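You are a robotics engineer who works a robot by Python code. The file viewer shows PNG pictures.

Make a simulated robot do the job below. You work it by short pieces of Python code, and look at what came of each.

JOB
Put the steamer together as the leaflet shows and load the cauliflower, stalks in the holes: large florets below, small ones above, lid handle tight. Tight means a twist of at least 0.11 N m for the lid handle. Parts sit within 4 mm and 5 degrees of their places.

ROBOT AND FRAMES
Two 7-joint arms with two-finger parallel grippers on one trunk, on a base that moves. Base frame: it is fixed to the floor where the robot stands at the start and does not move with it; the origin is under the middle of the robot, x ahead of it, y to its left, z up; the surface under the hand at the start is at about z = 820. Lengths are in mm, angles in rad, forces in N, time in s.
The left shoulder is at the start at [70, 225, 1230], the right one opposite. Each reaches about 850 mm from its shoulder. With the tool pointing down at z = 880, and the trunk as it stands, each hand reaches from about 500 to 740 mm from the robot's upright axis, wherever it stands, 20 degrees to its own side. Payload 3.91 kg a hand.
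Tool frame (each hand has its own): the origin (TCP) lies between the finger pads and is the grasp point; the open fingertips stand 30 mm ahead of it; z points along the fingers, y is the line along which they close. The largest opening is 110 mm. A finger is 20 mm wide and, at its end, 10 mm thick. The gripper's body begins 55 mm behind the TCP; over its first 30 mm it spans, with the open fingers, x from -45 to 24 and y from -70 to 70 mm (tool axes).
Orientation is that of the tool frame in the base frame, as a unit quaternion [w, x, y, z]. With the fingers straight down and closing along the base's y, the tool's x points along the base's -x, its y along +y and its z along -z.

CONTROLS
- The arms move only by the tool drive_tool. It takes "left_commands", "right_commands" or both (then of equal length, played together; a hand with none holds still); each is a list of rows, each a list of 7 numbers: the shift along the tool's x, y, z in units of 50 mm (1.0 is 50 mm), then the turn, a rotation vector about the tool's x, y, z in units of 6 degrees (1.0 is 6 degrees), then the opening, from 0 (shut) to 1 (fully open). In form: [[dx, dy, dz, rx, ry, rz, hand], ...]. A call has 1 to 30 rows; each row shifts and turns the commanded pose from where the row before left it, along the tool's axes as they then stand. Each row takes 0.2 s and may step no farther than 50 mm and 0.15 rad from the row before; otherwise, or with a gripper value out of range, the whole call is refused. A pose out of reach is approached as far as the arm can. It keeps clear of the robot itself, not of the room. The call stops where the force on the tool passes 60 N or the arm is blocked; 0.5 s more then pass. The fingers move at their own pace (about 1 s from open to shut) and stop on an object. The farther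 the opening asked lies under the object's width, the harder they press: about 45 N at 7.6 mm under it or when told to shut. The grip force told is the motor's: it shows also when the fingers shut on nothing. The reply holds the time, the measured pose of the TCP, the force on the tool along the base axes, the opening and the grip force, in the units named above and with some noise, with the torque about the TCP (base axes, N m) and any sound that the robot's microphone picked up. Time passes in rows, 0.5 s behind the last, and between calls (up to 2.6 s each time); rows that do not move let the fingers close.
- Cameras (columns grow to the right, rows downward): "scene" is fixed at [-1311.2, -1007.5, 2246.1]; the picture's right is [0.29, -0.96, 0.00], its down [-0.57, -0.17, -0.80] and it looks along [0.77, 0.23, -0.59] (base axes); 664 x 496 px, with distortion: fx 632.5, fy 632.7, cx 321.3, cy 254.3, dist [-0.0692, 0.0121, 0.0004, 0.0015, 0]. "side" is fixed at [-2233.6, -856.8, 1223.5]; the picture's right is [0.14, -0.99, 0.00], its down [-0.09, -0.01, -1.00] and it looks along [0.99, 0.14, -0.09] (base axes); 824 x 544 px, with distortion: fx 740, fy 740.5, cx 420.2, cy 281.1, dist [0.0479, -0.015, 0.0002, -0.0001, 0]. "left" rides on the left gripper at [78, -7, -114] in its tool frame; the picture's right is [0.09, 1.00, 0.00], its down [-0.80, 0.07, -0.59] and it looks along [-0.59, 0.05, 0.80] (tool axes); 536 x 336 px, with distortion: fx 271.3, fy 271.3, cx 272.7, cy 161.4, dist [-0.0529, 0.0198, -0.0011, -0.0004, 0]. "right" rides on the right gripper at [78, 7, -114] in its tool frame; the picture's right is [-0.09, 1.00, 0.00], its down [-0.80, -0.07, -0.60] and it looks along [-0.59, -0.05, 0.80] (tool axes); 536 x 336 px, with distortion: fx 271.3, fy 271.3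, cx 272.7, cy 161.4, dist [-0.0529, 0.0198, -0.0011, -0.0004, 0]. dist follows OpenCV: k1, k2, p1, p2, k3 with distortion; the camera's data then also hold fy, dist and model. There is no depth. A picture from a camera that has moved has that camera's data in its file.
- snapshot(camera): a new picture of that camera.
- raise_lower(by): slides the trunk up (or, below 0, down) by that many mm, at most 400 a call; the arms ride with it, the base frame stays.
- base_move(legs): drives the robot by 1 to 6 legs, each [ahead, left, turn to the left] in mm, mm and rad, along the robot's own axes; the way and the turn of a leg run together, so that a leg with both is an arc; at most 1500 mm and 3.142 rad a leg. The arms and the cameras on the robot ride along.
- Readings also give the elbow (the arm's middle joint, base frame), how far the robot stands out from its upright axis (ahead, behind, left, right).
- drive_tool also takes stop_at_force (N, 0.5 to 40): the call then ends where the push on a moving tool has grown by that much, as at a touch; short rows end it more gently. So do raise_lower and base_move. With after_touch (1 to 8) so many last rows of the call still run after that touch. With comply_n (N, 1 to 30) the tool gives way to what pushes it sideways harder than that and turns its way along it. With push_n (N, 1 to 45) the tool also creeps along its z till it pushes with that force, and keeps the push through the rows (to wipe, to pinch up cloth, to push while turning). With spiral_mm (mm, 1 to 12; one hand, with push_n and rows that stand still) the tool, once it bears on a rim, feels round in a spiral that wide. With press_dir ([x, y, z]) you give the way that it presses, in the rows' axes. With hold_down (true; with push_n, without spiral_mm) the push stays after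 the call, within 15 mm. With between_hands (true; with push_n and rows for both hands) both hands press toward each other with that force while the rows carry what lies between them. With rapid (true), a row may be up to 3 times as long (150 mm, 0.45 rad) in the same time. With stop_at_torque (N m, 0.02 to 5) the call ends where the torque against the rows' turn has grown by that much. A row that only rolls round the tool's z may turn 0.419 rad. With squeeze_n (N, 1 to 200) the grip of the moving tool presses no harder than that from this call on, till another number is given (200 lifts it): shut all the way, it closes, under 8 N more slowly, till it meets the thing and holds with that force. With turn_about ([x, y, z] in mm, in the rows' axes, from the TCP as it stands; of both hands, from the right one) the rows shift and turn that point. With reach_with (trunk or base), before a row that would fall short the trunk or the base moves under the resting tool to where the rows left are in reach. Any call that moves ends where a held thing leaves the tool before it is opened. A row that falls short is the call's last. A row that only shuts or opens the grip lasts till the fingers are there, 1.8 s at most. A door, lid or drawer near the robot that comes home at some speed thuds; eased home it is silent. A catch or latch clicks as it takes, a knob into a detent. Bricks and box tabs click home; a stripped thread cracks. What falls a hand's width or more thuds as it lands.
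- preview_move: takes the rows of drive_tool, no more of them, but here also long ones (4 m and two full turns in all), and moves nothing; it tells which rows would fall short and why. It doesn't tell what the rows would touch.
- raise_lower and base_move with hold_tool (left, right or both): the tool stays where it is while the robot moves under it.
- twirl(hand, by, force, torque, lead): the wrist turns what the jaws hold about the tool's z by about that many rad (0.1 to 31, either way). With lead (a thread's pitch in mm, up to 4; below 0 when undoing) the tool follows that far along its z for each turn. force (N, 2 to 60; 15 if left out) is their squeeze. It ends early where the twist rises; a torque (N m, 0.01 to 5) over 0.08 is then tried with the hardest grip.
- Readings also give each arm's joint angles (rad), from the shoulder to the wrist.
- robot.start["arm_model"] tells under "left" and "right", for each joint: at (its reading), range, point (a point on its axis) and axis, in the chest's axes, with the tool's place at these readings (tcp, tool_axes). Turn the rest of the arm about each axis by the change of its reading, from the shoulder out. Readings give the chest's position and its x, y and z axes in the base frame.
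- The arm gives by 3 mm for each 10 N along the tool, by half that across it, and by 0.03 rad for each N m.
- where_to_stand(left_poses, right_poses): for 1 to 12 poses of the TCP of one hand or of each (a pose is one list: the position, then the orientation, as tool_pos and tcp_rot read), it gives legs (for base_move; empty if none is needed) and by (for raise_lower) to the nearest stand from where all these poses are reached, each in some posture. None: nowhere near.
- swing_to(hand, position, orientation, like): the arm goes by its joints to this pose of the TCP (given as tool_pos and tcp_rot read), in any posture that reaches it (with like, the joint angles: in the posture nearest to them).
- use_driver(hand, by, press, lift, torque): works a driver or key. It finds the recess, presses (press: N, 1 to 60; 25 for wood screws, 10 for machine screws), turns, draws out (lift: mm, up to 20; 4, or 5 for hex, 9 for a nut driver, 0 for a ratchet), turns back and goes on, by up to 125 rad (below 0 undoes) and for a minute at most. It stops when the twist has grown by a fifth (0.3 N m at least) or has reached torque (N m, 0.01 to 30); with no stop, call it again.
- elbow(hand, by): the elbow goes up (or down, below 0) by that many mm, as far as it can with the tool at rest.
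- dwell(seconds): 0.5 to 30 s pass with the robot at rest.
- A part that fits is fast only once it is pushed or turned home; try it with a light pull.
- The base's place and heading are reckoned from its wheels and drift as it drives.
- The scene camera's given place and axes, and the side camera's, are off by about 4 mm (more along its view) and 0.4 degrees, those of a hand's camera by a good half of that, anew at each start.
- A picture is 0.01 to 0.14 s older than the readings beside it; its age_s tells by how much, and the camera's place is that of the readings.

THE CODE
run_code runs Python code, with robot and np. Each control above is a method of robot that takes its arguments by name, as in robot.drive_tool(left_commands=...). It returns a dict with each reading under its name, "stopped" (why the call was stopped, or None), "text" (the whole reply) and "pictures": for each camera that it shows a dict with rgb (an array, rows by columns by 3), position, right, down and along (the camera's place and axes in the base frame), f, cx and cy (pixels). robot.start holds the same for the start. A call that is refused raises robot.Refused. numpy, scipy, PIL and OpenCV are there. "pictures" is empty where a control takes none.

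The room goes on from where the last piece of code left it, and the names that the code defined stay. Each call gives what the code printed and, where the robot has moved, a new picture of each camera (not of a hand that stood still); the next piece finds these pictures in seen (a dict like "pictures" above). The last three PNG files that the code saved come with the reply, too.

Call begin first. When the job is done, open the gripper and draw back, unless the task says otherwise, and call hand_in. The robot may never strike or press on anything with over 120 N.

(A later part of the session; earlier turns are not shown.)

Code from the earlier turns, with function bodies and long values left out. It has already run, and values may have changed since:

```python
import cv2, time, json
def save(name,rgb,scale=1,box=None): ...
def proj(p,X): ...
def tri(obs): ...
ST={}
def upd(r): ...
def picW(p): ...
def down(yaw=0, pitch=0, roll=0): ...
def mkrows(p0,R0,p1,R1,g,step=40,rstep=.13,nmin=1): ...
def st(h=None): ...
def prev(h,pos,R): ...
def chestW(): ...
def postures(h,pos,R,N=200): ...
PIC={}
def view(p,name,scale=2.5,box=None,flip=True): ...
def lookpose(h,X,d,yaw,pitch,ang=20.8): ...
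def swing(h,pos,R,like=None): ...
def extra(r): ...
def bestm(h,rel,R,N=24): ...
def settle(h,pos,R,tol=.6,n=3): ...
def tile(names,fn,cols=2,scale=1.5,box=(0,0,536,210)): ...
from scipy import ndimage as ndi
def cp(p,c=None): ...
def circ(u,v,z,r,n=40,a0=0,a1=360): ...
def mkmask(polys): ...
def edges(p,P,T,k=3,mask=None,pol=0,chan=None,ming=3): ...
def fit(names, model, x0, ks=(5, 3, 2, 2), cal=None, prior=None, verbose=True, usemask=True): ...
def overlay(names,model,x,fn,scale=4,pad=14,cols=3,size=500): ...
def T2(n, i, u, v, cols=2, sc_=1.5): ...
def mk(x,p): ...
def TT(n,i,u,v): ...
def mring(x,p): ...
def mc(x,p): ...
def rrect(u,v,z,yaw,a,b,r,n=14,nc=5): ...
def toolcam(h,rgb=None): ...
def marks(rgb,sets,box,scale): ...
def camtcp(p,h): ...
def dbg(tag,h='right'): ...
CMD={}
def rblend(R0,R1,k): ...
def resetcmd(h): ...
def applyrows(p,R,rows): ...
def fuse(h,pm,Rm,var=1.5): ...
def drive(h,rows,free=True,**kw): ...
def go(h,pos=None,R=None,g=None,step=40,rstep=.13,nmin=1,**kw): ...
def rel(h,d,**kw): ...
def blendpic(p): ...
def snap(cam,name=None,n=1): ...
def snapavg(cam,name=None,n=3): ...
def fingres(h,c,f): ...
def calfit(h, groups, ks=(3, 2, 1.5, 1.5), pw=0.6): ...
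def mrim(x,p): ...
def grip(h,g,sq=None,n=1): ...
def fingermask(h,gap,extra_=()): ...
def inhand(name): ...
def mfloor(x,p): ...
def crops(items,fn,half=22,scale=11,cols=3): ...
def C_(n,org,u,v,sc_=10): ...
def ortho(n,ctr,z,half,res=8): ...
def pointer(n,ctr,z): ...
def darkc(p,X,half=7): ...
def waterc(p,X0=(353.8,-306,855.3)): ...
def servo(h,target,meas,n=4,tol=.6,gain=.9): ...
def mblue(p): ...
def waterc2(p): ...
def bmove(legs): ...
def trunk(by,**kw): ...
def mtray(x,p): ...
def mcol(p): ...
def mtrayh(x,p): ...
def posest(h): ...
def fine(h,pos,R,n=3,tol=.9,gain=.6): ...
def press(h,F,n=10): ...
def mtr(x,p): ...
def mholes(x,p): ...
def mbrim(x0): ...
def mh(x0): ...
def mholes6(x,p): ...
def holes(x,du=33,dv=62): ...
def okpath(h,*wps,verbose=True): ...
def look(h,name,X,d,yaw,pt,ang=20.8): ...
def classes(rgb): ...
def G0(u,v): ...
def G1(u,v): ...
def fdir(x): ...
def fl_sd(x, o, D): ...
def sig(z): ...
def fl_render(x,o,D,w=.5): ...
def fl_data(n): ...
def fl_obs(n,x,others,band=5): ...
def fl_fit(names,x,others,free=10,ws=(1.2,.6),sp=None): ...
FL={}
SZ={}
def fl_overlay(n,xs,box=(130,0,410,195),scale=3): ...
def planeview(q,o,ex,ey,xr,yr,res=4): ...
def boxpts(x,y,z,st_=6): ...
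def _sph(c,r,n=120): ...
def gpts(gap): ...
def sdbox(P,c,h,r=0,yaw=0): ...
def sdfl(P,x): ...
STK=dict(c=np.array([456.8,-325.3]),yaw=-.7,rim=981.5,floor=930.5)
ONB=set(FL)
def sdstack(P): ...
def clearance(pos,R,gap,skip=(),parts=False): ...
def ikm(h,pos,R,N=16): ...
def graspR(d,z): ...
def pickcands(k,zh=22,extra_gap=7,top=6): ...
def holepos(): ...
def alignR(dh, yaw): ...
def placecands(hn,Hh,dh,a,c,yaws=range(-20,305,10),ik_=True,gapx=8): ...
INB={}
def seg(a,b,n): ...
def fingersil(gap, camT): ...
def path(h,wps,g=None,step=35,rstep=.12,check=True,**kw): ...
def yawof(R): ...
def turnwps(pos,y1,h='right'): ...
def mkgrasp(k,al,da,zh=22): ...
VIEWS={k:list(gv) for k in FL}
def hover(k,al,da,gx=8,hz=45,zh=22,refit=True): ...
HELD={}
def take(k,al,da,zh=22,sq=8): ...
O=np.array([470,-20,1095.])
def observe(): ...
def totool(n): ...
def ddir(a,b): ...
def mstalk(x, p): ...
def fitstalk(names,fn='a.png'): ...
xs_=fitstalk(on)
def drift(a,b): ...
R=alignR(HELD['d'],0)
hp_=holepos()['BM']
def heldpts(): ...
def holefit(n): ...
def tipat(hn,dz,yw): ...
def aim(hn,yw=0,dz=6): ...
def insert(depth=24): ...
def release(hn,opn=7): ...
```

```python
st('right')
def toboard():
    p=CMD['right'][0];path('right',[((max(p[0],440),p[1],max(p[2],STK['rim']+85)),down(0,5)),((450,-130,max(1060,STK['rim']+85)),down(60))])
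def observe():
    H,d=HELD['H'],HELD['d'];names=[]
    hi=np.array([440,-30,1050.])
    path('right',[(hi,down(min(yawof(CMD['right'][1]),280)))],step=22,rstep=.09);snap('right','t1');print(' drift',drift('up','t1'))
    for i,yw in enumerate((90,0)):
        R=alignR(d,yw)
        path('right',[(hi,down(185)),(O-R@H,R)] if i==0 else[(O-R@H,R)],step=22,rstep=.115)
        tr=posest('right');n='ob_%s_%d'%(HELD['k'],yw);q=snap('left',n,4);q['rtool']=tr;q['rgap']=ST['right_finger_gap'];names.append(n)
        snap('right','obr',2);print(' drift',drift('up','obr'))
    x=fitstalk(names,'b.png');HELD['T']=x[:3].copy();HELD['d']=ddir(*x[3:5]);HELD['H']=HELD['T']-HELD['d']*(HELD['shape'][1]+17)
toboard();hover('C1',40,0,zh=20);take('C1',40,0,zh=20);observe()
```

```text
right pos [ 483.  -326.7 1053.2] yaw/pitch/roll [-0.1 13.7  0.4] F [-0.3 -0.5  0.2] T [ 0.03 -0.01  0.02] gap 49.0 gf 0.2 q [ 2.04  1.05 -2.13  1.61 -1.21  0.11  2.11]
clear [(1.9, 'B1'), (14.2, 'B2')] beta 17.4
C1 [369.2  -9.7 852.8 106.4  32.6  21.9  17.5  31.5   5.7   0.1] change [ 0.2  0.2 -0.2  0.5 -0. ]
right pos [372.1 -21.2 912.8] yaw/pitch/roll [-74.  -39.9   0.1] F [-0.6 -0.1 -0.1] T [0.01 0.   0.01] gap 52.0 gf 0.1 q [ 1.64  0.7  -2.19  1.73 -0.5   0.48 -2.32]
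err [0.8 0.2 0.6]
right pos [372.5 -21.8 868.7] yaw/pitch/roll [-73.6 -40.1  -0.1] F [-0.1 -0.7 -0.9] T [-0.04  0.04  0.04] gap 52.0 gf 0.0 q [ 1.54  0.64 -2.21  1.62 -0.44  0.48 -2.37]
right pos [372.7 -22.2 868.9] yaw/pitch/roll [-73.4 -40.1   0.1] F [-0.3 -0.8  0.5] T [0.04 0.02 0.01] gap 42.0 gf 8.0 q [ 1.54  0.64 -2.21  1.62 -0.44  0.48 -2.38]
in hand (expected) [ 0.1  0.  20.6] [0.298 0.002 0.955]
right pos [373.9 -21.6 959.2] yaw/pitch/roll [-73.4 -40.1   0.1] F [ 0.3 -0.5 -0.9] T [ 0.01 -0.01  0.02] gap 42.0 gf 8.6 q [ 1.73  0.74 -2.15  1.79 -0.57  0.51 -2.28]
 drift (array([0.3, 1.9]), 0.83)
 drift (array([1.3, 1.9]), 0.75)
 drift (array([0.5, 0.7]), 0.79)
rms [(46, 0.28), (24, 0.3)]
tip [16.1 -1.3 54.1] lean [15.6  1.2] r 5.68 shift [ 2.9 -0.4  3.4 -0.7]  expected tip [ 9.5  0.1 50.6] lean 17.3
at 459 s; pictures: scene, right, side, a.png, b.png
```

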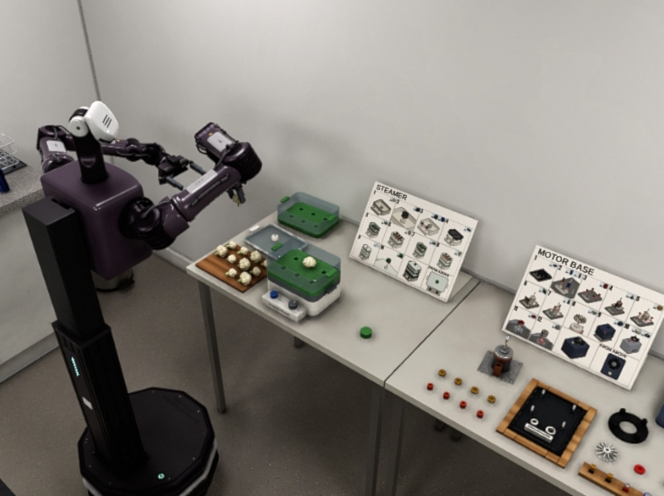

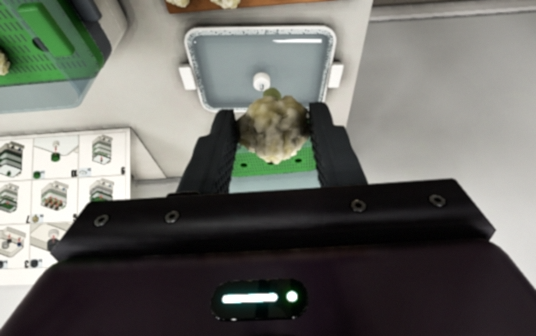

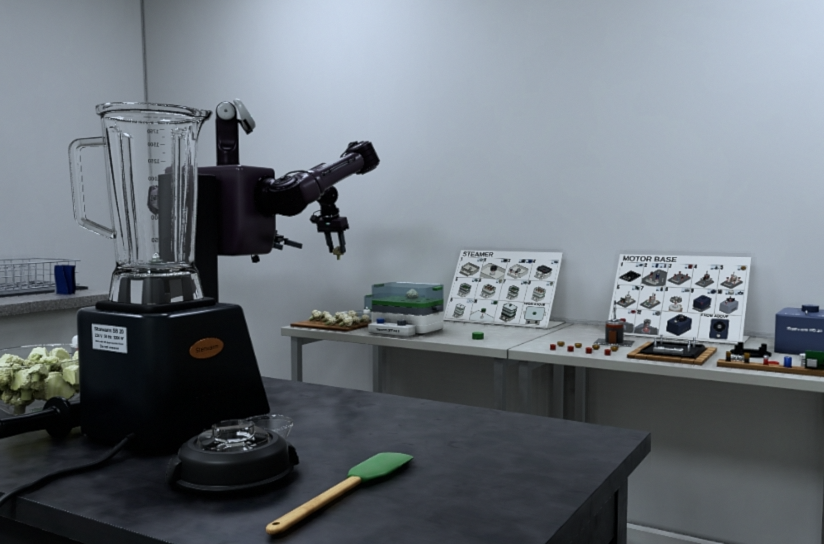

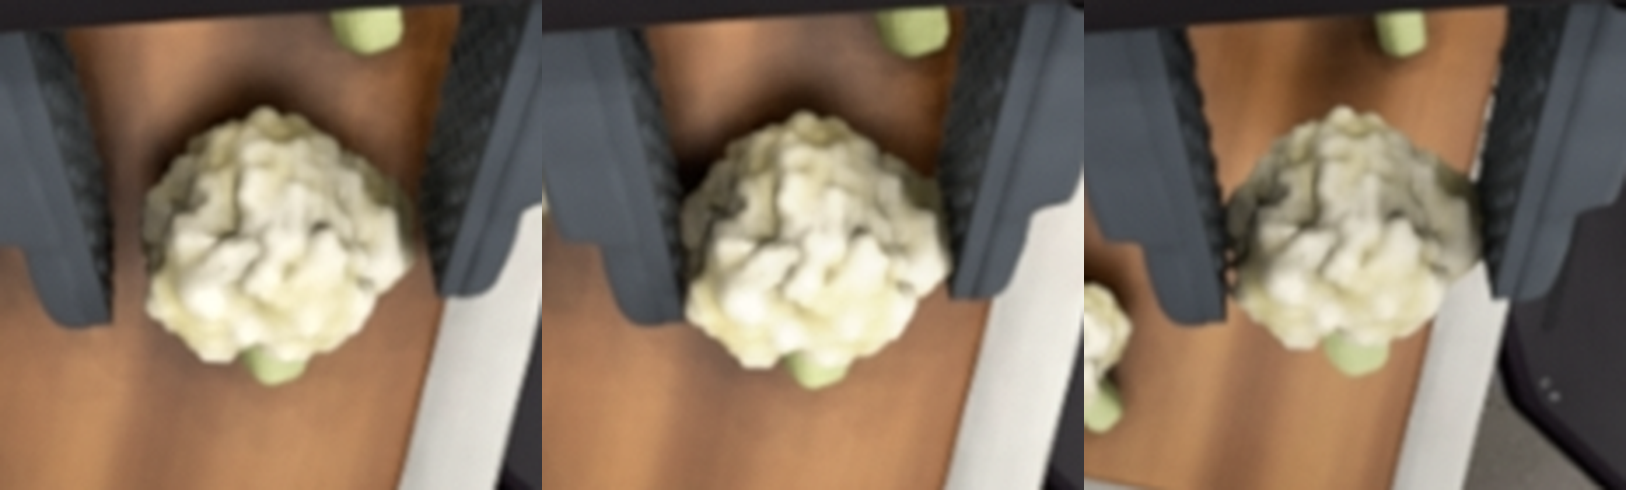

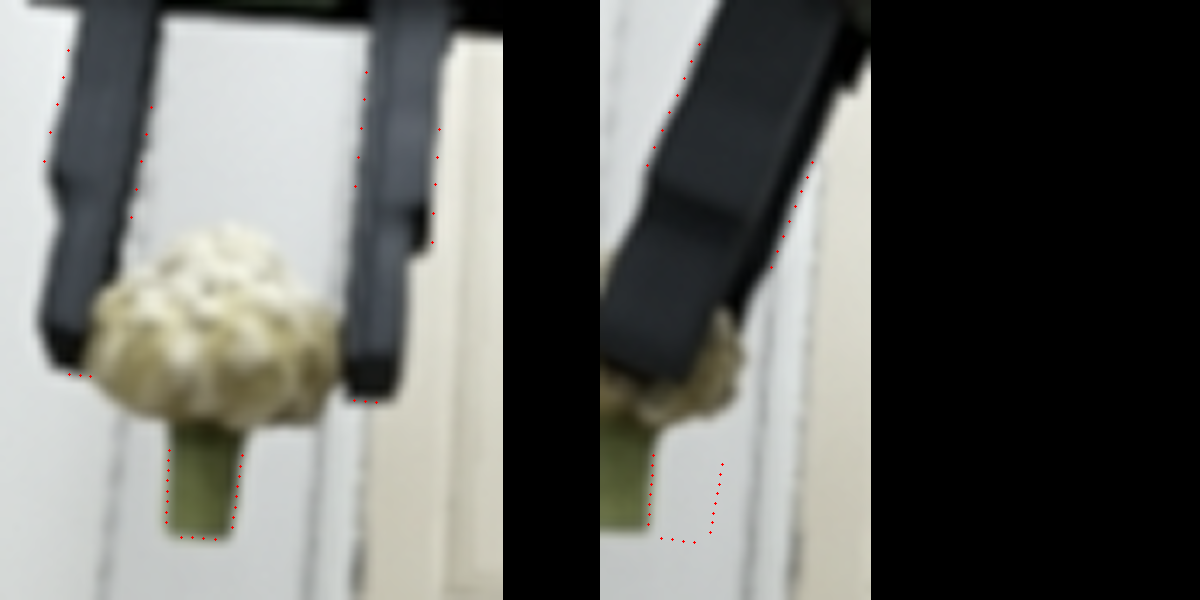

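```python
def stalktip(q):
    a=cv2.GaussianBlur(q['rgb'].astype(np.float32),(0,0),.6);m=(a[...,1]-a[...,0]>4)&(a[...,1]-a[...,2]>28);m[:30]=0;m[95:]=0;m[:,:262]=0;m[:,320:]=0
    lab,n=ndi.label(m);k=1+np.argmax(ndi.sum(m,lab,range(1,n+1)));ys,xs=np.nonzero(lab==k);top=ys<=ys.min()+3
    return xs[top].mean(),ys.min()-.3
def fitstalk(names,fn='a.png'):
    nt=[totool(n) for n in names];ob=[]
    for i,n in enumerate(nt):
        PIC[n]['vi']=i;u,v=stalktip(PIC[n]);ob.append((PIC[n],u-2.1,v-.3))
    T,e=tri(ob);d=T-HELD['H'];d/=np.linalg.norm(d)
    x=np.array([*T,np.degrees(np.arctan2(d[0],d[2])),np.degrees(np.arcsin(d[1])),5.6,2.7,.4,2.7,.4])
    x=fit(nt,mstalk,x,ks=(3,3,2,1.5,1.5),prior=[30,30,30,60,60,1,6,6,6,6]);d=HELD['d']
    print('init',T.round(1),e,'tip',x[:3].round(1),'lean',x[3:5].round(1),'r',x[5].round(2),'shift',x[6:].round(1),' expected tip',(HELD['H']+d*HELD['shape'][2]).round(1),'lean',np.degrees(np.arcsin(d[0])).round(1))
    overlay(nt,mstalk,x,fn,size=600,pad=14)
    return x
def setheld(x): HELD['T']=x[:3].copy();HELD['d']=ddir(*x[3:5]);HELD['H']=HELD['T']-HELD['d']*(HELD['shape'][1]+17)
HELD['H']=np.array([0,0,21.]);x=fitstalk(['ob_C1_90','ob_C1_0'],'b.png');setheld(x);print(HELD['H'])
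```

```text
rms [(46, 0.28), (36, 0.26)]
init [ 4.6 -0.2 57.4] [0.3, 0.3] tip [ 5.3  0.  57.3] lean [20.8  0.6] r 5.44 shift [ 2.9 -0.4  3.3 -0.4]  expected tip [ 8.4  0.6 51.3] lean 15.6
[-6.943 -0.312 25.075]
at 459 s; pictures: b.png
```

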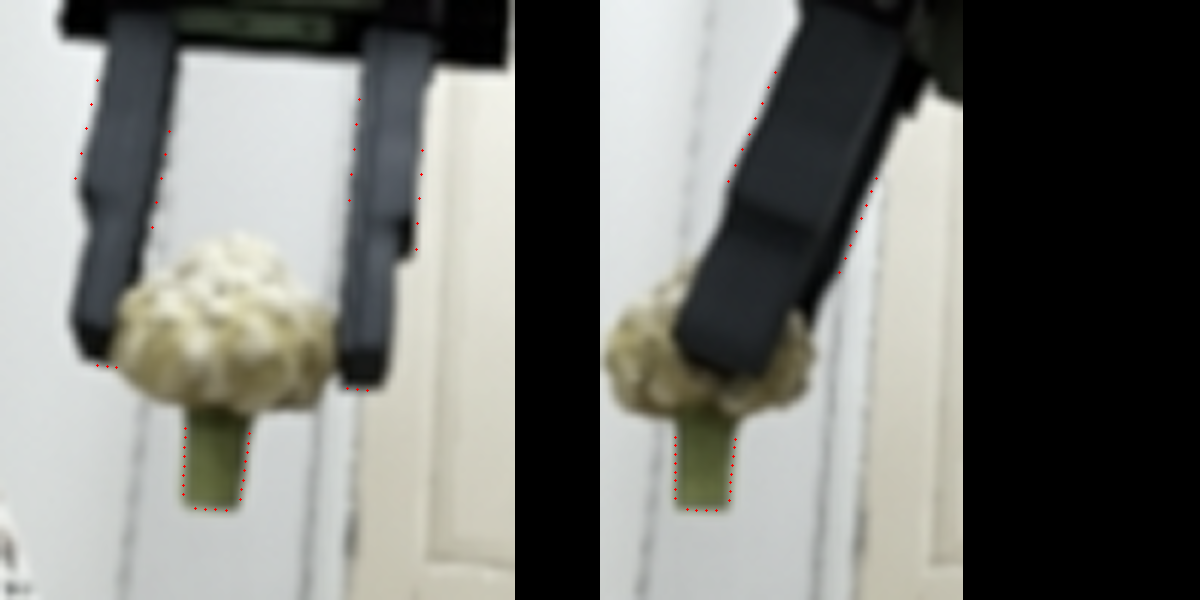

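```python
def over(hn,yw=0):
    R=alignR(HELD['d'],yw);hp_=holepos()[hn]
    path('right',[(np.array([hp_[0],hp_[1],STK['rim']+22])-R@HELD['T'],R)],step=22)
    snap('right','ov',2);dr,sc_=drift('obr','ov');print('obr->ov',dr,sc_)
    if np.linalg.norm(dr)>1.5: raise RuntimeError('slipped')
STK['c']=np.array([455.9,-326.5])
over('FM');aim('FM');dep=insert()
if dep>15: release('FM',5)
```

```text
obr->ov [-0.   0.1] 0.97
clear at seat [(4.4, 'stack'), (29.0, 'stack')]
rms [(39, 0.7)]
 basket [ 455.5 -327. ] tip [ 422.1 -326.8  934.7] err [0.4 0.2] drift (array([-0.1,  0. ]), 0.96)
  >> stopped in row 21 (right hand): the force on the tool changed by as much as was asked; the commanded pose now lies on the row's line, as far along as the tool got
right pos [ 407.1 -325.9  967.4] yaw/pitch/roll [ 0.  20.9 -0.6] F [ 0.8 -0.4  0.6] T [ 0.02 -0.02  0.  ] gap 42.0 gf 8.3 q [ 1.91  1.36 -2.17  1.96 -0.99 -0.23  2.09]
tip depth 18.2 drift (array([-0.1,  0.4]), 0.82)
after release drift (array([-0.9,  1. ]), 0.96)
right pos [ 406.4 -327.3  967.1] yaw/pitch/roll [-0.  20.4 -0.5] F [ 0.3 -0.2  0.7] T [0.01 0.   0.02] gap 47.1 gf 0.0 q [ 1.91  1.36 -2.17  1.95 -0.99 -0.23  2.09]
at 475 s; pictures: scene, right, side, a.png
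```

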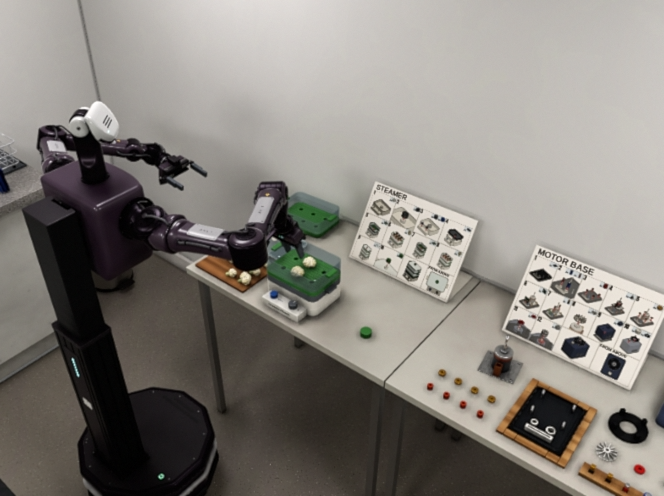

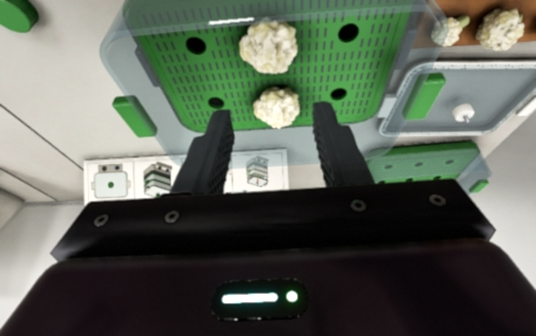

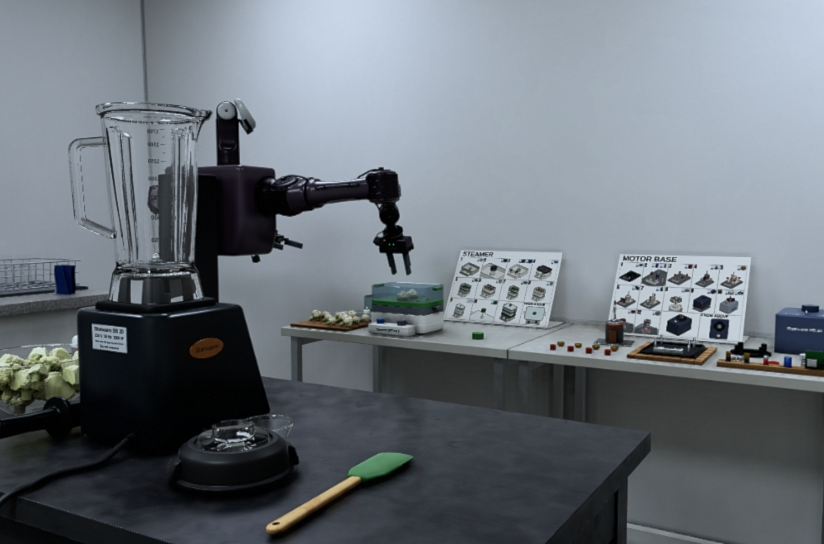

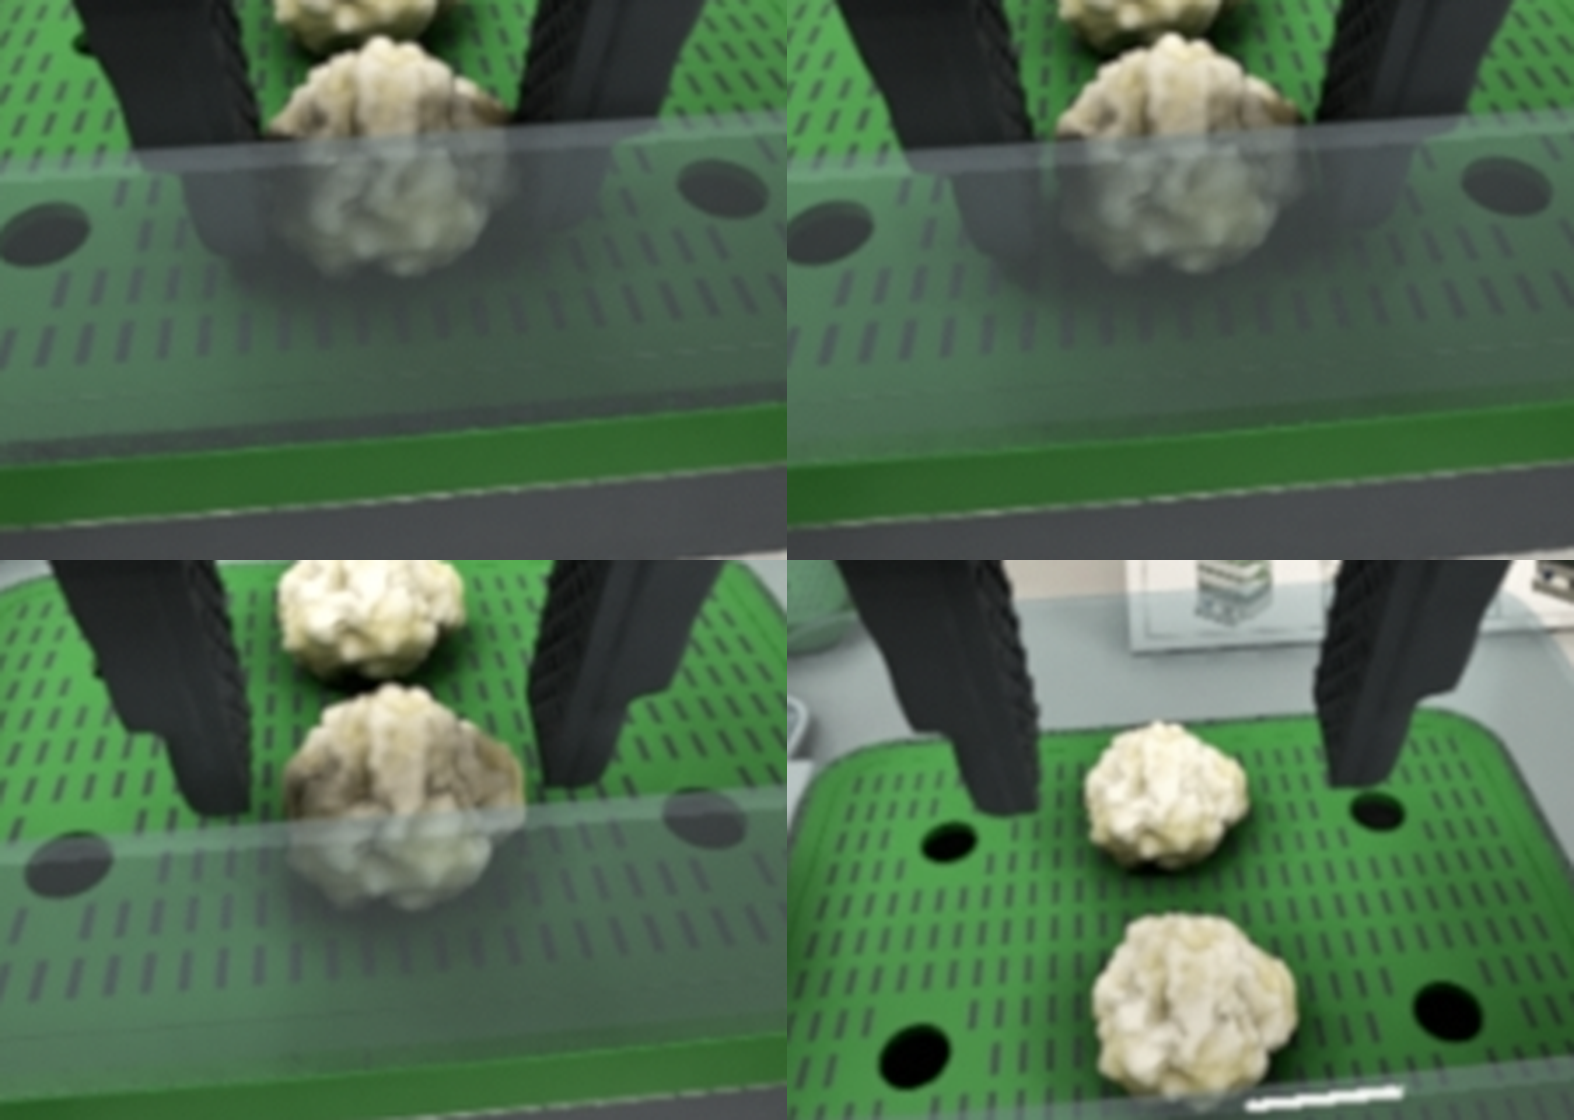

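```python
XO=2.0
def mkgrasp(k,al,da,zh=22):
    x=FL[k];a=np.radians(x[3]+da);t=np.radians(al);z=np.array([np.sin(t)*np.cos(a),np.sin(t)*np.sin(a),-np.cos(t)]);R=graspR(fdir(x),z)
    return x[:3]-R@[XO,0,zh],R
def cands(k,zh,als=(25,30,35,40,45),das=(-20,-10,0,10,20),gx=8):
    out=[]
    for al in als:
        for da in das:
            pos,R=mkgrasp(k,al,da,zh);be=np.degrees(np.arccos(fdir(FL[k])@R[:,2]));cl=[clearance(pos+[0,0,s_],R,2*FL[k][5]+gx,skip=(k,)) for s_ in(0,10,25)]
            f=min(c[0] for c in cl);b=min(c[1] for c in cl);out.append((be+4*max(0,3-f[0])+2*max(0,12-b[0])+abs(da)*.1,al,da,round(be),f,b,pos,R))
    out.sort(key=lambda o:o[0])
    for o in out[:4]: print('  ',k,o[1:6],[ikm('right',o[6]+[0,0,s_],o[7])[0] for s_ in(0,95)])
cands('B0',19)
toboard();hover('B0',40,0,zh=19);take('C1' if False else 'B0',40,0,zh=19,sq=14);print(drift('post','up'));observe()
```

```text
B0 (40, 0, 18, (4.5, 'A0'), (16.7, 'A1')) [0.23, 0.26]
   B0 (45, 0, 13, (2.4, 'A0'), (10.0, 'A1')) [0.17, 0.24]
   B0 (35, 0, 23, (6.4, 'A0'), (23.5, 'A1')) [0.14, 0.27]
   B0 (30, 0, 28, (7.2, 'board'), (30.3, 'A1')) [0.24, 0.29]
clear [(4.5, 'A0'), (16.7, 'A1')] beta 17.6
B0 [434.2  52.3 854.8 135.4  32.3  22.1  17.6  31.6   5.    0.1] change [ 0.   0.3 -0.1  0.4 -0.1]
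right pos [443.9  42.2 914.1] yaw/pitch/roll [-44.8 -40.2  -0. ] F [ 0.3  0.5 -0.6] T [-0.    0.01 -0.03] gap 52.1 gf 0.1 q [ 1.63  0.11 -2.34  1.05 -0.55  1.06 -2.64]
err [-1.7  0.1  0.5]
right pos [446.2  40.6 867.1] yaw/pitch/roll [-44.5 -40.   -0.1] F [ 0.4 -0.1 -0.4] T [ 0.   -0.01 -0.03] gap 52.1 gf 0.1 q [ 1.51  0.05 -2.4   0.91 -0.49  1.08 -2.66]
right pos [446.2  40.8 867.6] yaw/pitch/roll [-44.3 -40.1   0.2] F [ 0.4  0.4 -1. ] T [-0.03 -0.    0.02] gap 42.0 gf 12.0 q [ 1.52  0.05 -2.4   0.92 -0.49  1.07 -2.66]
in hand (expected) [ 4.8 -0.  20.2] [0.303 0.002 0.953]
right pos [444.1  41.  958.8] yaw/pitch/roll [-44.4 -40.1   0.2] F [-1.3  0.2  0.2] T [-0.02  0.01  0.01] gap 42.0 gf 11.8 q [ 1.74  0.15 -2.33  1.15 -0.56  1.08 -2.6 ]
(array([ 0.1, -0. ]), 0.99)
 drift (array([0.2, 1.9]), 0.75)
 drift (array([1.3, 2.5]), 0.66)
 drift (array([0.4, 1.4]), 0.77)
rms [(46, 0.36), (36, 0.22)]
init [ 9.3 -0.1 51.1] [0.4, 0.4] tip [11.   0.4 52. ] lean [18.4  0.1] r 5.42 shift [3.3 0.7 3.7 0.4]  expected tip [14.3  0.1 50.3] lean 17.6
at 508 s; pictures: scene, right, side, a.png, b.png
```

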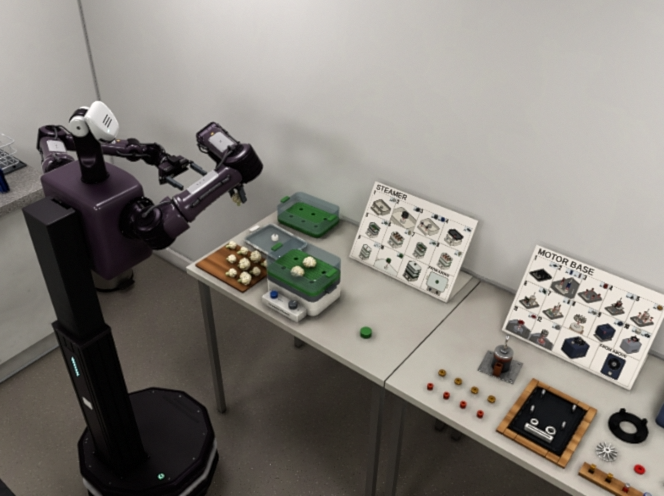

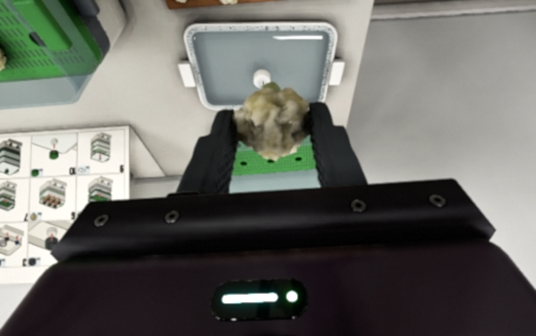

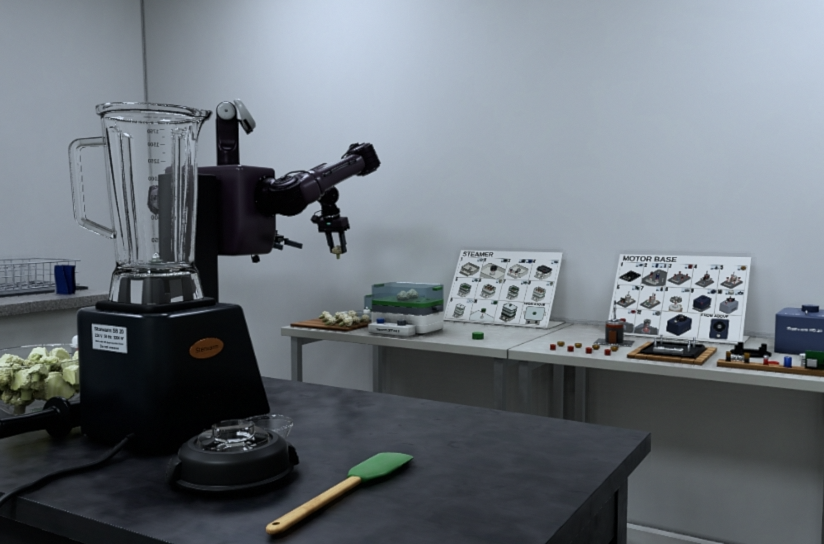

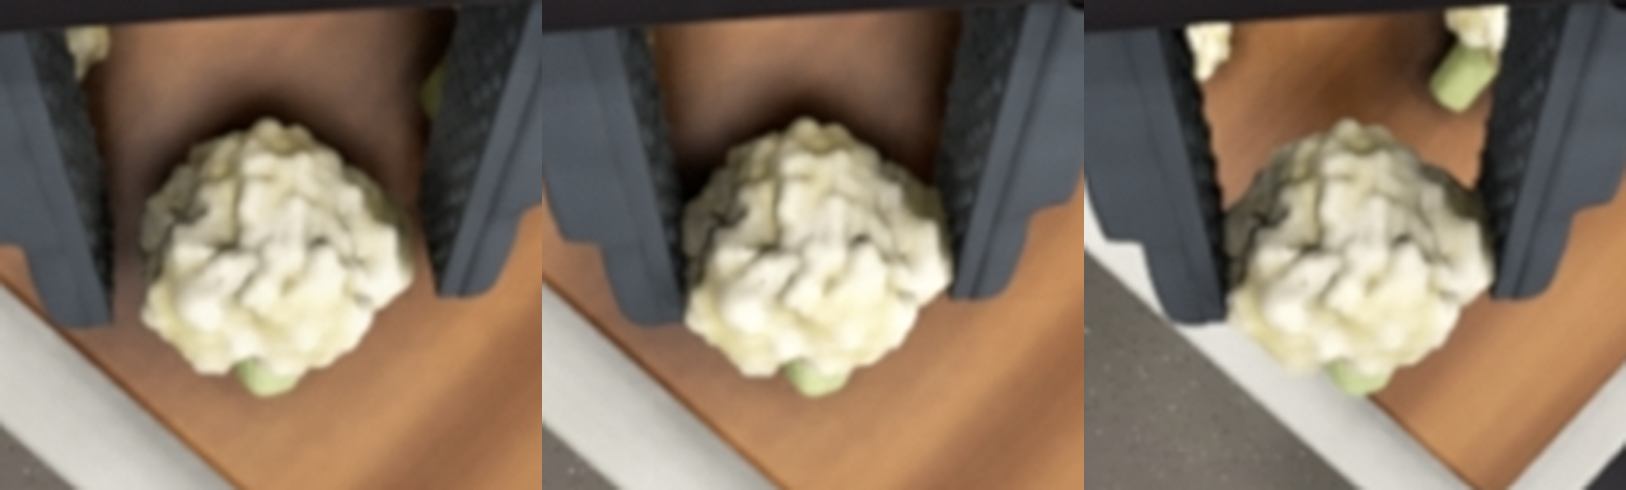

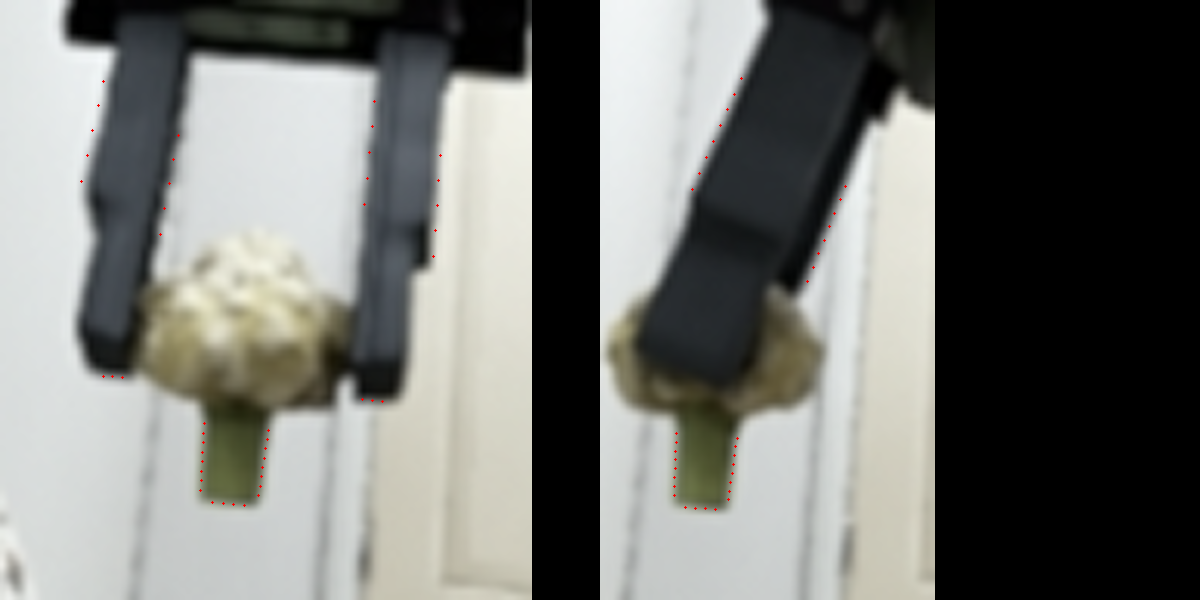

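```python
def opts(hns,yaws=range(-30,140,10),gx=5):
    for hn in hns:
        out=[]
        for yw in yaws:
            pos,R=tipat(hn,-18.3,yw);cl=[clearance(pos+[0,0,s_],R,ST['right_finger_gap']+gx) for s_ in(0,10,25)]
            f=min(c[0] for c in cl);b=min(c[1] for c in cl)
            if f[0]>1.5 and b[0]>5: out.append((yw,f[0],f[1],min(ikm('right',pos+[0,0,s_],R)[0] for s_ in(0,90))))
        print(hn,out)
opts(['FR','FL','BR','BL'])
```

```text
FR [(-30, 2.7, 'stack', 0.18), (-20, 1.8, 'inC1', 0.21), (-10, 2.7, 'stack', 0.23), (0, 2.7, 'stack', 0.22), (10, 1.8, 'stack', 0.23), (80, 1.7, 'stack', 0.19), (90, 2.7, 'stack', 0.12), (100, 2.7, 'stack', 0.13), (110, 2.7, 'stack', 0.11), (120, 2.7, 'stack', 0.06), (130, 2.3, 'stack', 0.04)]
FL [(-10, 2.7, 'stack', 0.28), (0, 2.7, 'stack', 0.23), (10, 2.7, 'stack', 0.32), (30, 2.7, 'stack', 0.34), (80, 1.7, 'stack', 0.28), (90, 2.7, 'stack', 0.2), (100, 2.7, 'stack', 0.25), (110, 2.7, 'stack', 0.24), (120, 2.7, 'stack', 0.15), (130, 2.7, 'stack', 0.17)]
BR [(-30, 2.7, 'stack', 0.25), (-20, 2.7, 'stack', 0.3), (-10, 2.7, 'stack', 0.3), (0, 2.7, 'stack', 0.34), (10, 1.8, 'stack', 0.3), (50, 2.3, 'stack', 0.23), (60, 2.7, 'stack', 0.28), (70, 2.7, 'stack', 0.27), (80, 2.7, 'stack', 0.21), (90, 2.7, 'stack', 0.13)]
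BL [(-10, 2.7, 'stack', 0.29), (0, 2.7, 'stack', 0.36), (10, 2.3, 'inC0', 0.38), (30, 2.1, 'inC0', 0.39), (40, 2.7, 'stack', 0.4), (50, 2.7, 'stack', 0.38), (60, 2.7, 'stack', 0.38), (70, 2.7, 'stack', 0.34), (80, 2.7, 'stack', 0.32), (90, 2.7, 'stack', 0.26)]
at 508 s; pictures: none, as the robot has not moved
```

```python
over('FR',-5);aim('FR',-5);dep=insert()
if dep>15: release('FR',5)
```

```text
obr->ov [-0.2 -0.5] 0.93
clear at seat [(2.0, 'stack'), (25.7, 'stack')]
rms [(40, 0.47)]
 basket [ 453.7 -329.8] tip [ 422.5 -388.6  933.4] err [-2.6 -2.8] drift (array([-0.3, -0.4]), 0.92)
rms [(39, 0.42)]
 basket [ 456. -328.] tip [ 421.  -390.2  934.4] err [1.2 0.6] drift (array([-0.3, -0.4]), 0.93)
rms [(40, 0.38)]
 basket [ 456.2 -327.9] tip [ 422.4 -389.9  935.1] err [-0.   0.5] drift (array([-0.3, -0.4]), 0.92)
  >> stopped in row 23 (right hand): the force on the tool changed by as much as was asked; the commanded pose now lies on the row's line, as far along as the tool got
right pos [ 414.6 -388.8  965.7] yaw/pitch/roll [-4.9 18.7 -0.1] F [-0.5  0.2  0.2] T [-0.03 -0.    0.01] gap 42.0 gf 12.6 q [ 1.89  1.4  -2.14  1.8  -1.01 -0.15  2.  ]
tip depth 18.0 drift (array([-0.2, -0.3]), 0.88)
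after release drift (array([0.7, 0.6]), 0.95)
right pos [ 414.3 -389.1  965.8] yaw/pitch/roll [-4.9 18.7 -0.1] F [ 0.1 -0.4  0.5] T [0.   0.   0.01] gap 46.8 gf 0.0 q [ 1.89  1.4  -2.14  1.8  -1.01 -0.15  2.  ]
at 527 s; pictures: scene, right, side, a.png
```

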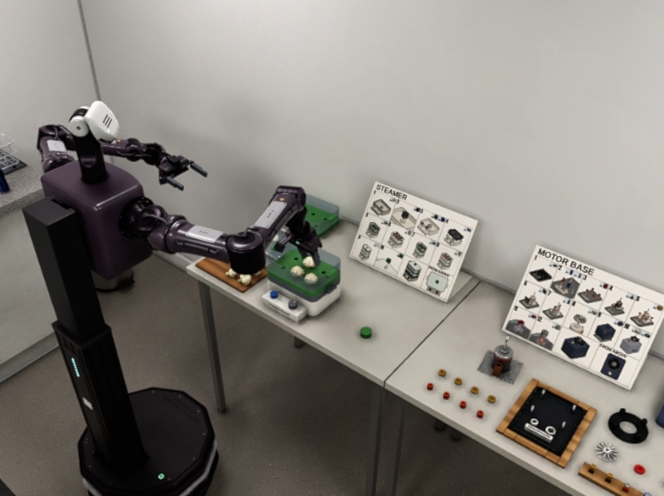

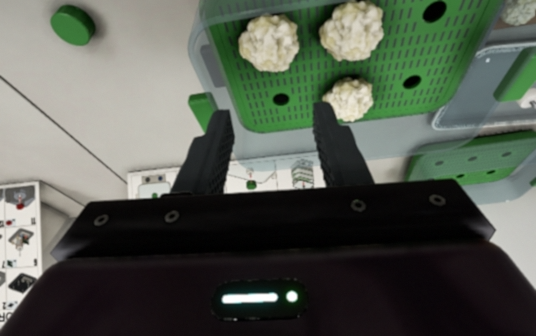

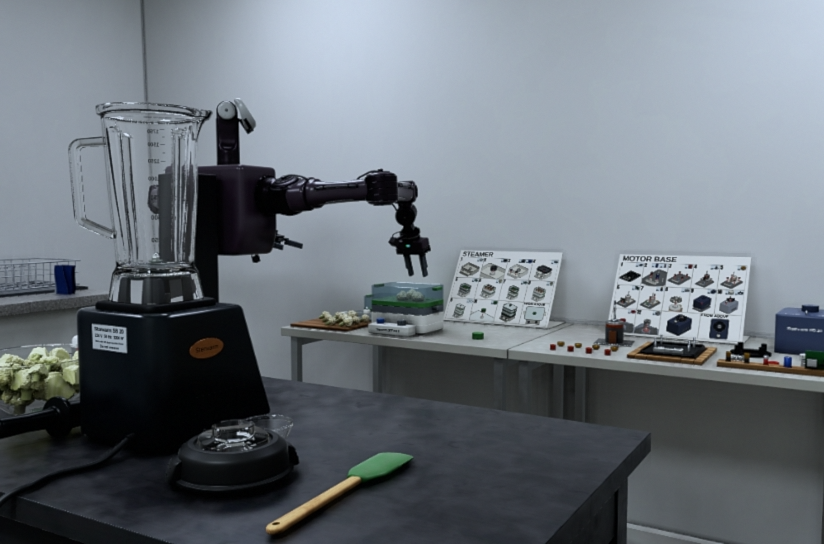

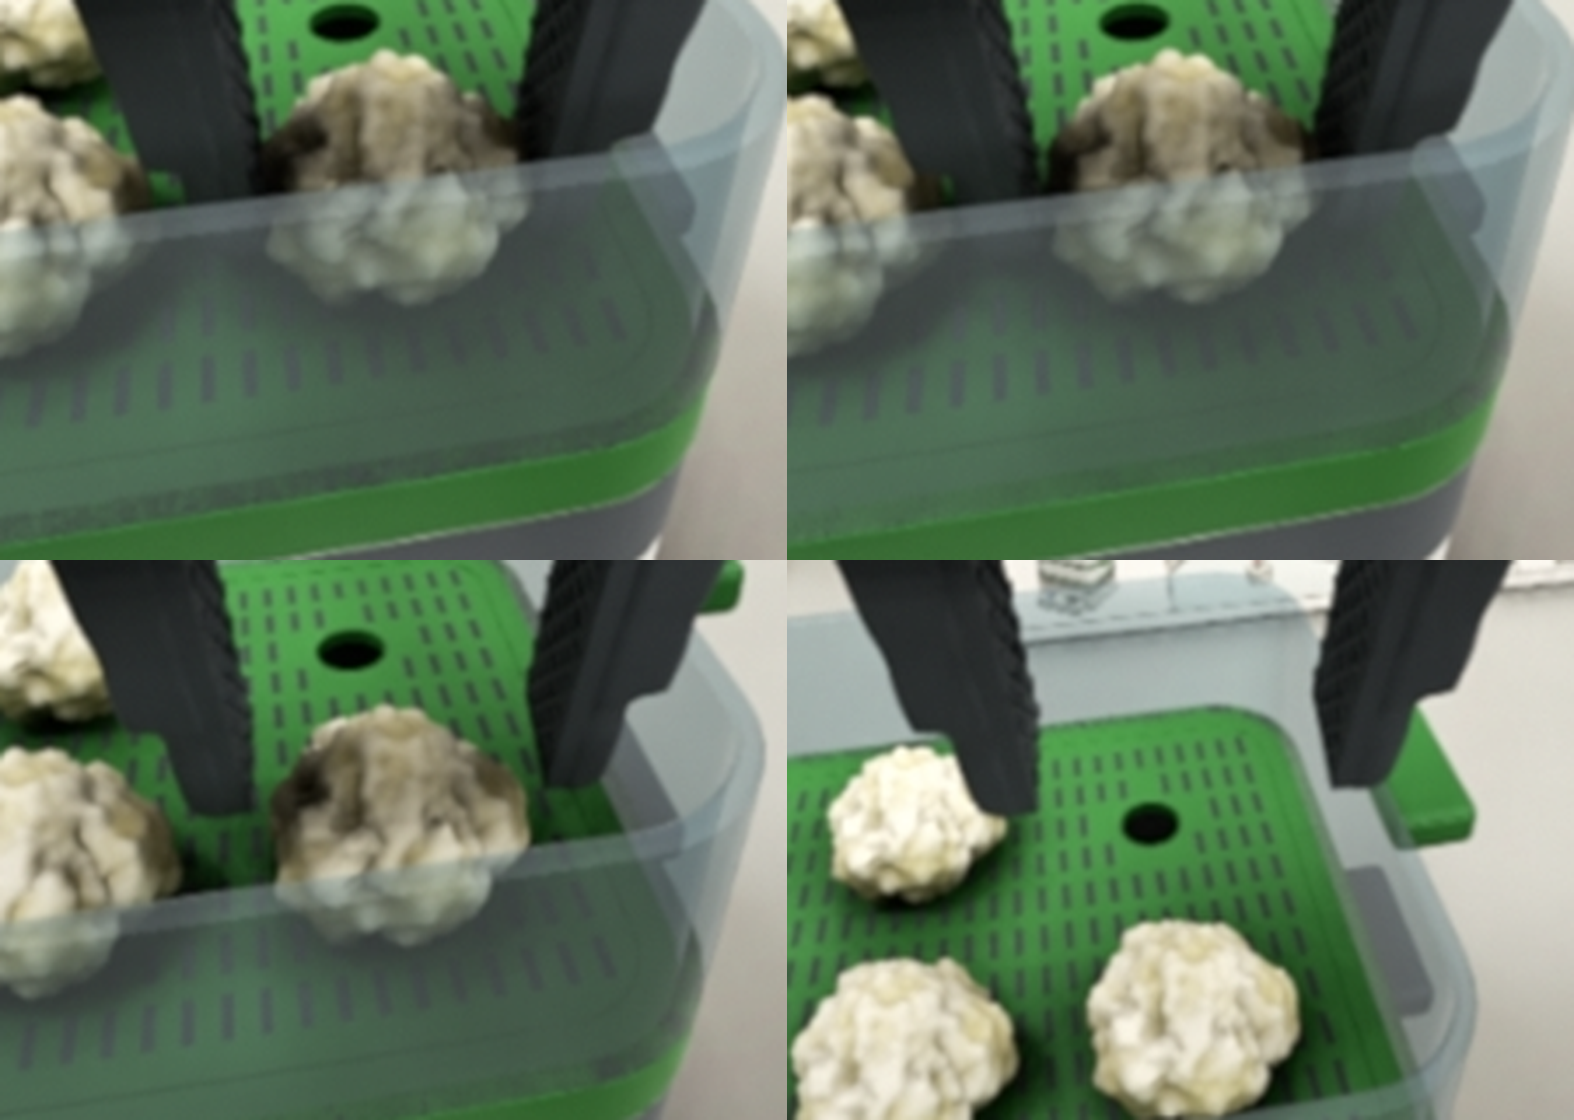

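```python
for k in['B2','A2','C3','C2','B3','A3']:
    cands(k,20 if SZ[k]=='L' else 22,als=(0,5,10,15,20,25,30,35),das=(-60,-40,-30,-20,-10,0,10,20,30,50),gx=7)
```

```text
B2 (30, -10, 27, (-2.1, 'A2'), (17.0, 'stack')) [0.34, 0.39]
   B2 (25, -20, 33, (-0.9, 'A2'), (28.8, 'stack')) [0.34, 0.39]
   B2 (30, -20, 29, (-2.0, 'board'), (18.3, 'stack')) [0.23, 0.31]
   B2 (25, -10, 31, (-2.4, 'A2'), (27.9, 'stack')) [0.4, 0.47]
   A2 (30, 0, 24, (-0.7, 'B2'), (18.5, 'stack')) [0.42, 0.56]
   A2 (30, -10, 25, (-0.7, 'B2'), (16.4, 'stack')) [0.41, 0.5]
   A2 (30, 10, 25, (-1.2, 'B2'), (23.8, 'stack')) [0.53, 0.48]
   A2 (25, 0, 29, (-0.6, 'B2'), (28.6, 'stack')) [0.5, 0.54]
   C3 (15, 0, 38, (6.7, 'B3'), (12.7, 'stack')) [0.24, 0.27]
   C3 (15, 10, 38, (4.8, 'B3'), (15.0, 'stack')) [0.26, 0.32]
   C3 (15, -10, 38, (8.5, 'B3'), (11.3, 'stack')) [0.21, 0.19]
   C3 (10, 0, 43, (7.0, 'B3'), (20.7, 'stack')) [0.27, 0.3]
   C2 (30, -10, 34, (-0.7, 'board'), (21.2, 'stack')) [0.31, 0.37]
   C2 (25, -10, 39, (0.3, 'B2'), (26.0, 'C3')) [0.33, 0.43]
   C2 (15, -20, 49, (2.5, 'board'), (34.5, 'C3')) [0.41, 0.41]
   C2 (20, -10, 44, (0.7, 'B2'), (30.8, 'C3')) [0.39, 0.45]
   B3 (10, 50, 54, (3.6, 'C3'), (11.7, 'stack')) [0.31, 0.29]
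   B3 (0, 0, 60, (4.9, 'C3'), (18.6, 'stack')) [0.36, 0.37]
   B3 (5, 30, 56, (4.1, 'C3'), (11.3, 'stack')) [0.41, 0.36]
   B3 (0, -10, 60, (4.9, 'C3'), (18.6, 'stack')) [0.41, 0.37]
   A3 (10, 30, 52, (5.4, 'board'), (9.9, 'stack')) [0.27, 0.35]
   A3 (10, 50, 54, (4.6, 'board'), (13.9, 'stack')) [0.34, 0.29]
   A3 (0, 0, 61, (9.9, 'board'), (16.2, 'stack')) [0.35, 0.34]
   A3 (15, 50, 52, (2.0, 'board'), (14.5, 'stack')) [0.3, 0.27]
at 527 s; pictures: none, as the robot has not moved
```

```python
XO=1.5
toboard();hover('A2',30,0,zh=20,gx=4);save('c.png',fl_overlay(VIEWS['A2'][-1],[FL[j] for j in ONB],scale=3));take('A2',30,0,zh=20,sq=14);print(drift('post','up'));observe()
opts(['FL','BR','BL'])
```

```text
clear [(0.8, 'B2'), (18.9, 'stack')] beta 24.4
A2 [485.6 -73.3 855.   96.7  35.8  22.   17.   32.7   5.8   0.1] change [-0.2 -0.1  0.4  0.5  0.1]
right pos [485.6 -81.8 916.6] yaw/pitch/roll [-83.7 -30.1   0.3] F [ 0.6 -0.2  0.8] T [-0.    0.03 -0.01] gap 48.0 gf 0.0 q [ 1.66  0.58 -2.18  1.36 -0.64  0.56 -2.31]
err [-2.3 -0.5 -1.9]
right pos [486.1 -85.6 871. ] yaw/pitch/roll [-83.3 -30.    0.1] F [-0.3 -0.3  0.6] T [-0.03 -0.    0.01] gap 48.0 gf 0.0 q [ 1.56  0.53 -2.2   1.27 -0.58  0.56 -2.35]
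right pos [486.7 -85.1 872.4] yaw/pitch/roll [-83.3 -30.   -0. ] F [-0.1 -0.3 -0.7] T [-0.02  0.02  0.02] gap 41.6 gf 11.6 q [ 1.56  0.53 -2.2   1.27 -0.58  0.56 -2.35]
in hand (expected) [ 2.9  0.  20.1] [ 0.41  -0.001  0.912]
right pos [483.8 -84.9 961.5] yaw/pitch/roll [-83.3 -30.   -0. ] F [0.4 0.4 0. ] T [ 0.04 -0.01 -0.01] gap 41.6 gf 11.5 q [ 1.75  0.62 -2.16  1.43 -0.72  0.59 -2.3 ]
(array([ 0.1, -0.1]), 0.99)
 drift (array([0.3, 1.1]), 0.86)
 drift (array([1.5, 1.8]), 0.7)
 drift (array([0.4, 0.9]), 0.8)
rms [(46, 0.26), (36, 0.18)]
init [15.1 -0.6 50.1] [0.2, 0.2] tip [15.7  0.3 51.1] lean [28.4 -0.1] r 5.43 shift [3.1 0.7 2.5 0.2]  expected tip [16.3 -0.  50. ] lean 24.2
FL [(0, 2.8, 'stack', 0.37), (10, 2.3, 'inC1', 0.39), (90, 2.8, 'stack', 0.28), (100, 2.8, 'stack', 0.26), (110, 2.8, 'stack', 0.23), (120, 2.8, 'stack', 0.19), (130, 2.8, 'stack', 0.11)]
BR [(-30, 1.7, 'inC0', 0.32), (-20, 2.0, 'inC0', 0.39), (-10, 2.8, 'stack', 0.42), (0, 2.8, 'stack', 0.45), (80, 2.8, 'stack', 0.16), (90, 2.2, 'stack', 0.13)]
BL [(0, 2.8, 'stack', 0.44), (10, 1.9, 'inC0', 0.46), (40, 2.8, 'stack', 0.51), (50, 2.8, 'stack', 0.46), (60, 2.8, 'stack', 0.47), (70, 2.8, 'stack', 0.45), (80, 2.8, 'stack', 0.37), (90, 2.8, 'stack', 0.34)]
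at 558 s; pictures: scene, right, side, c.png, a.png, b.png
```

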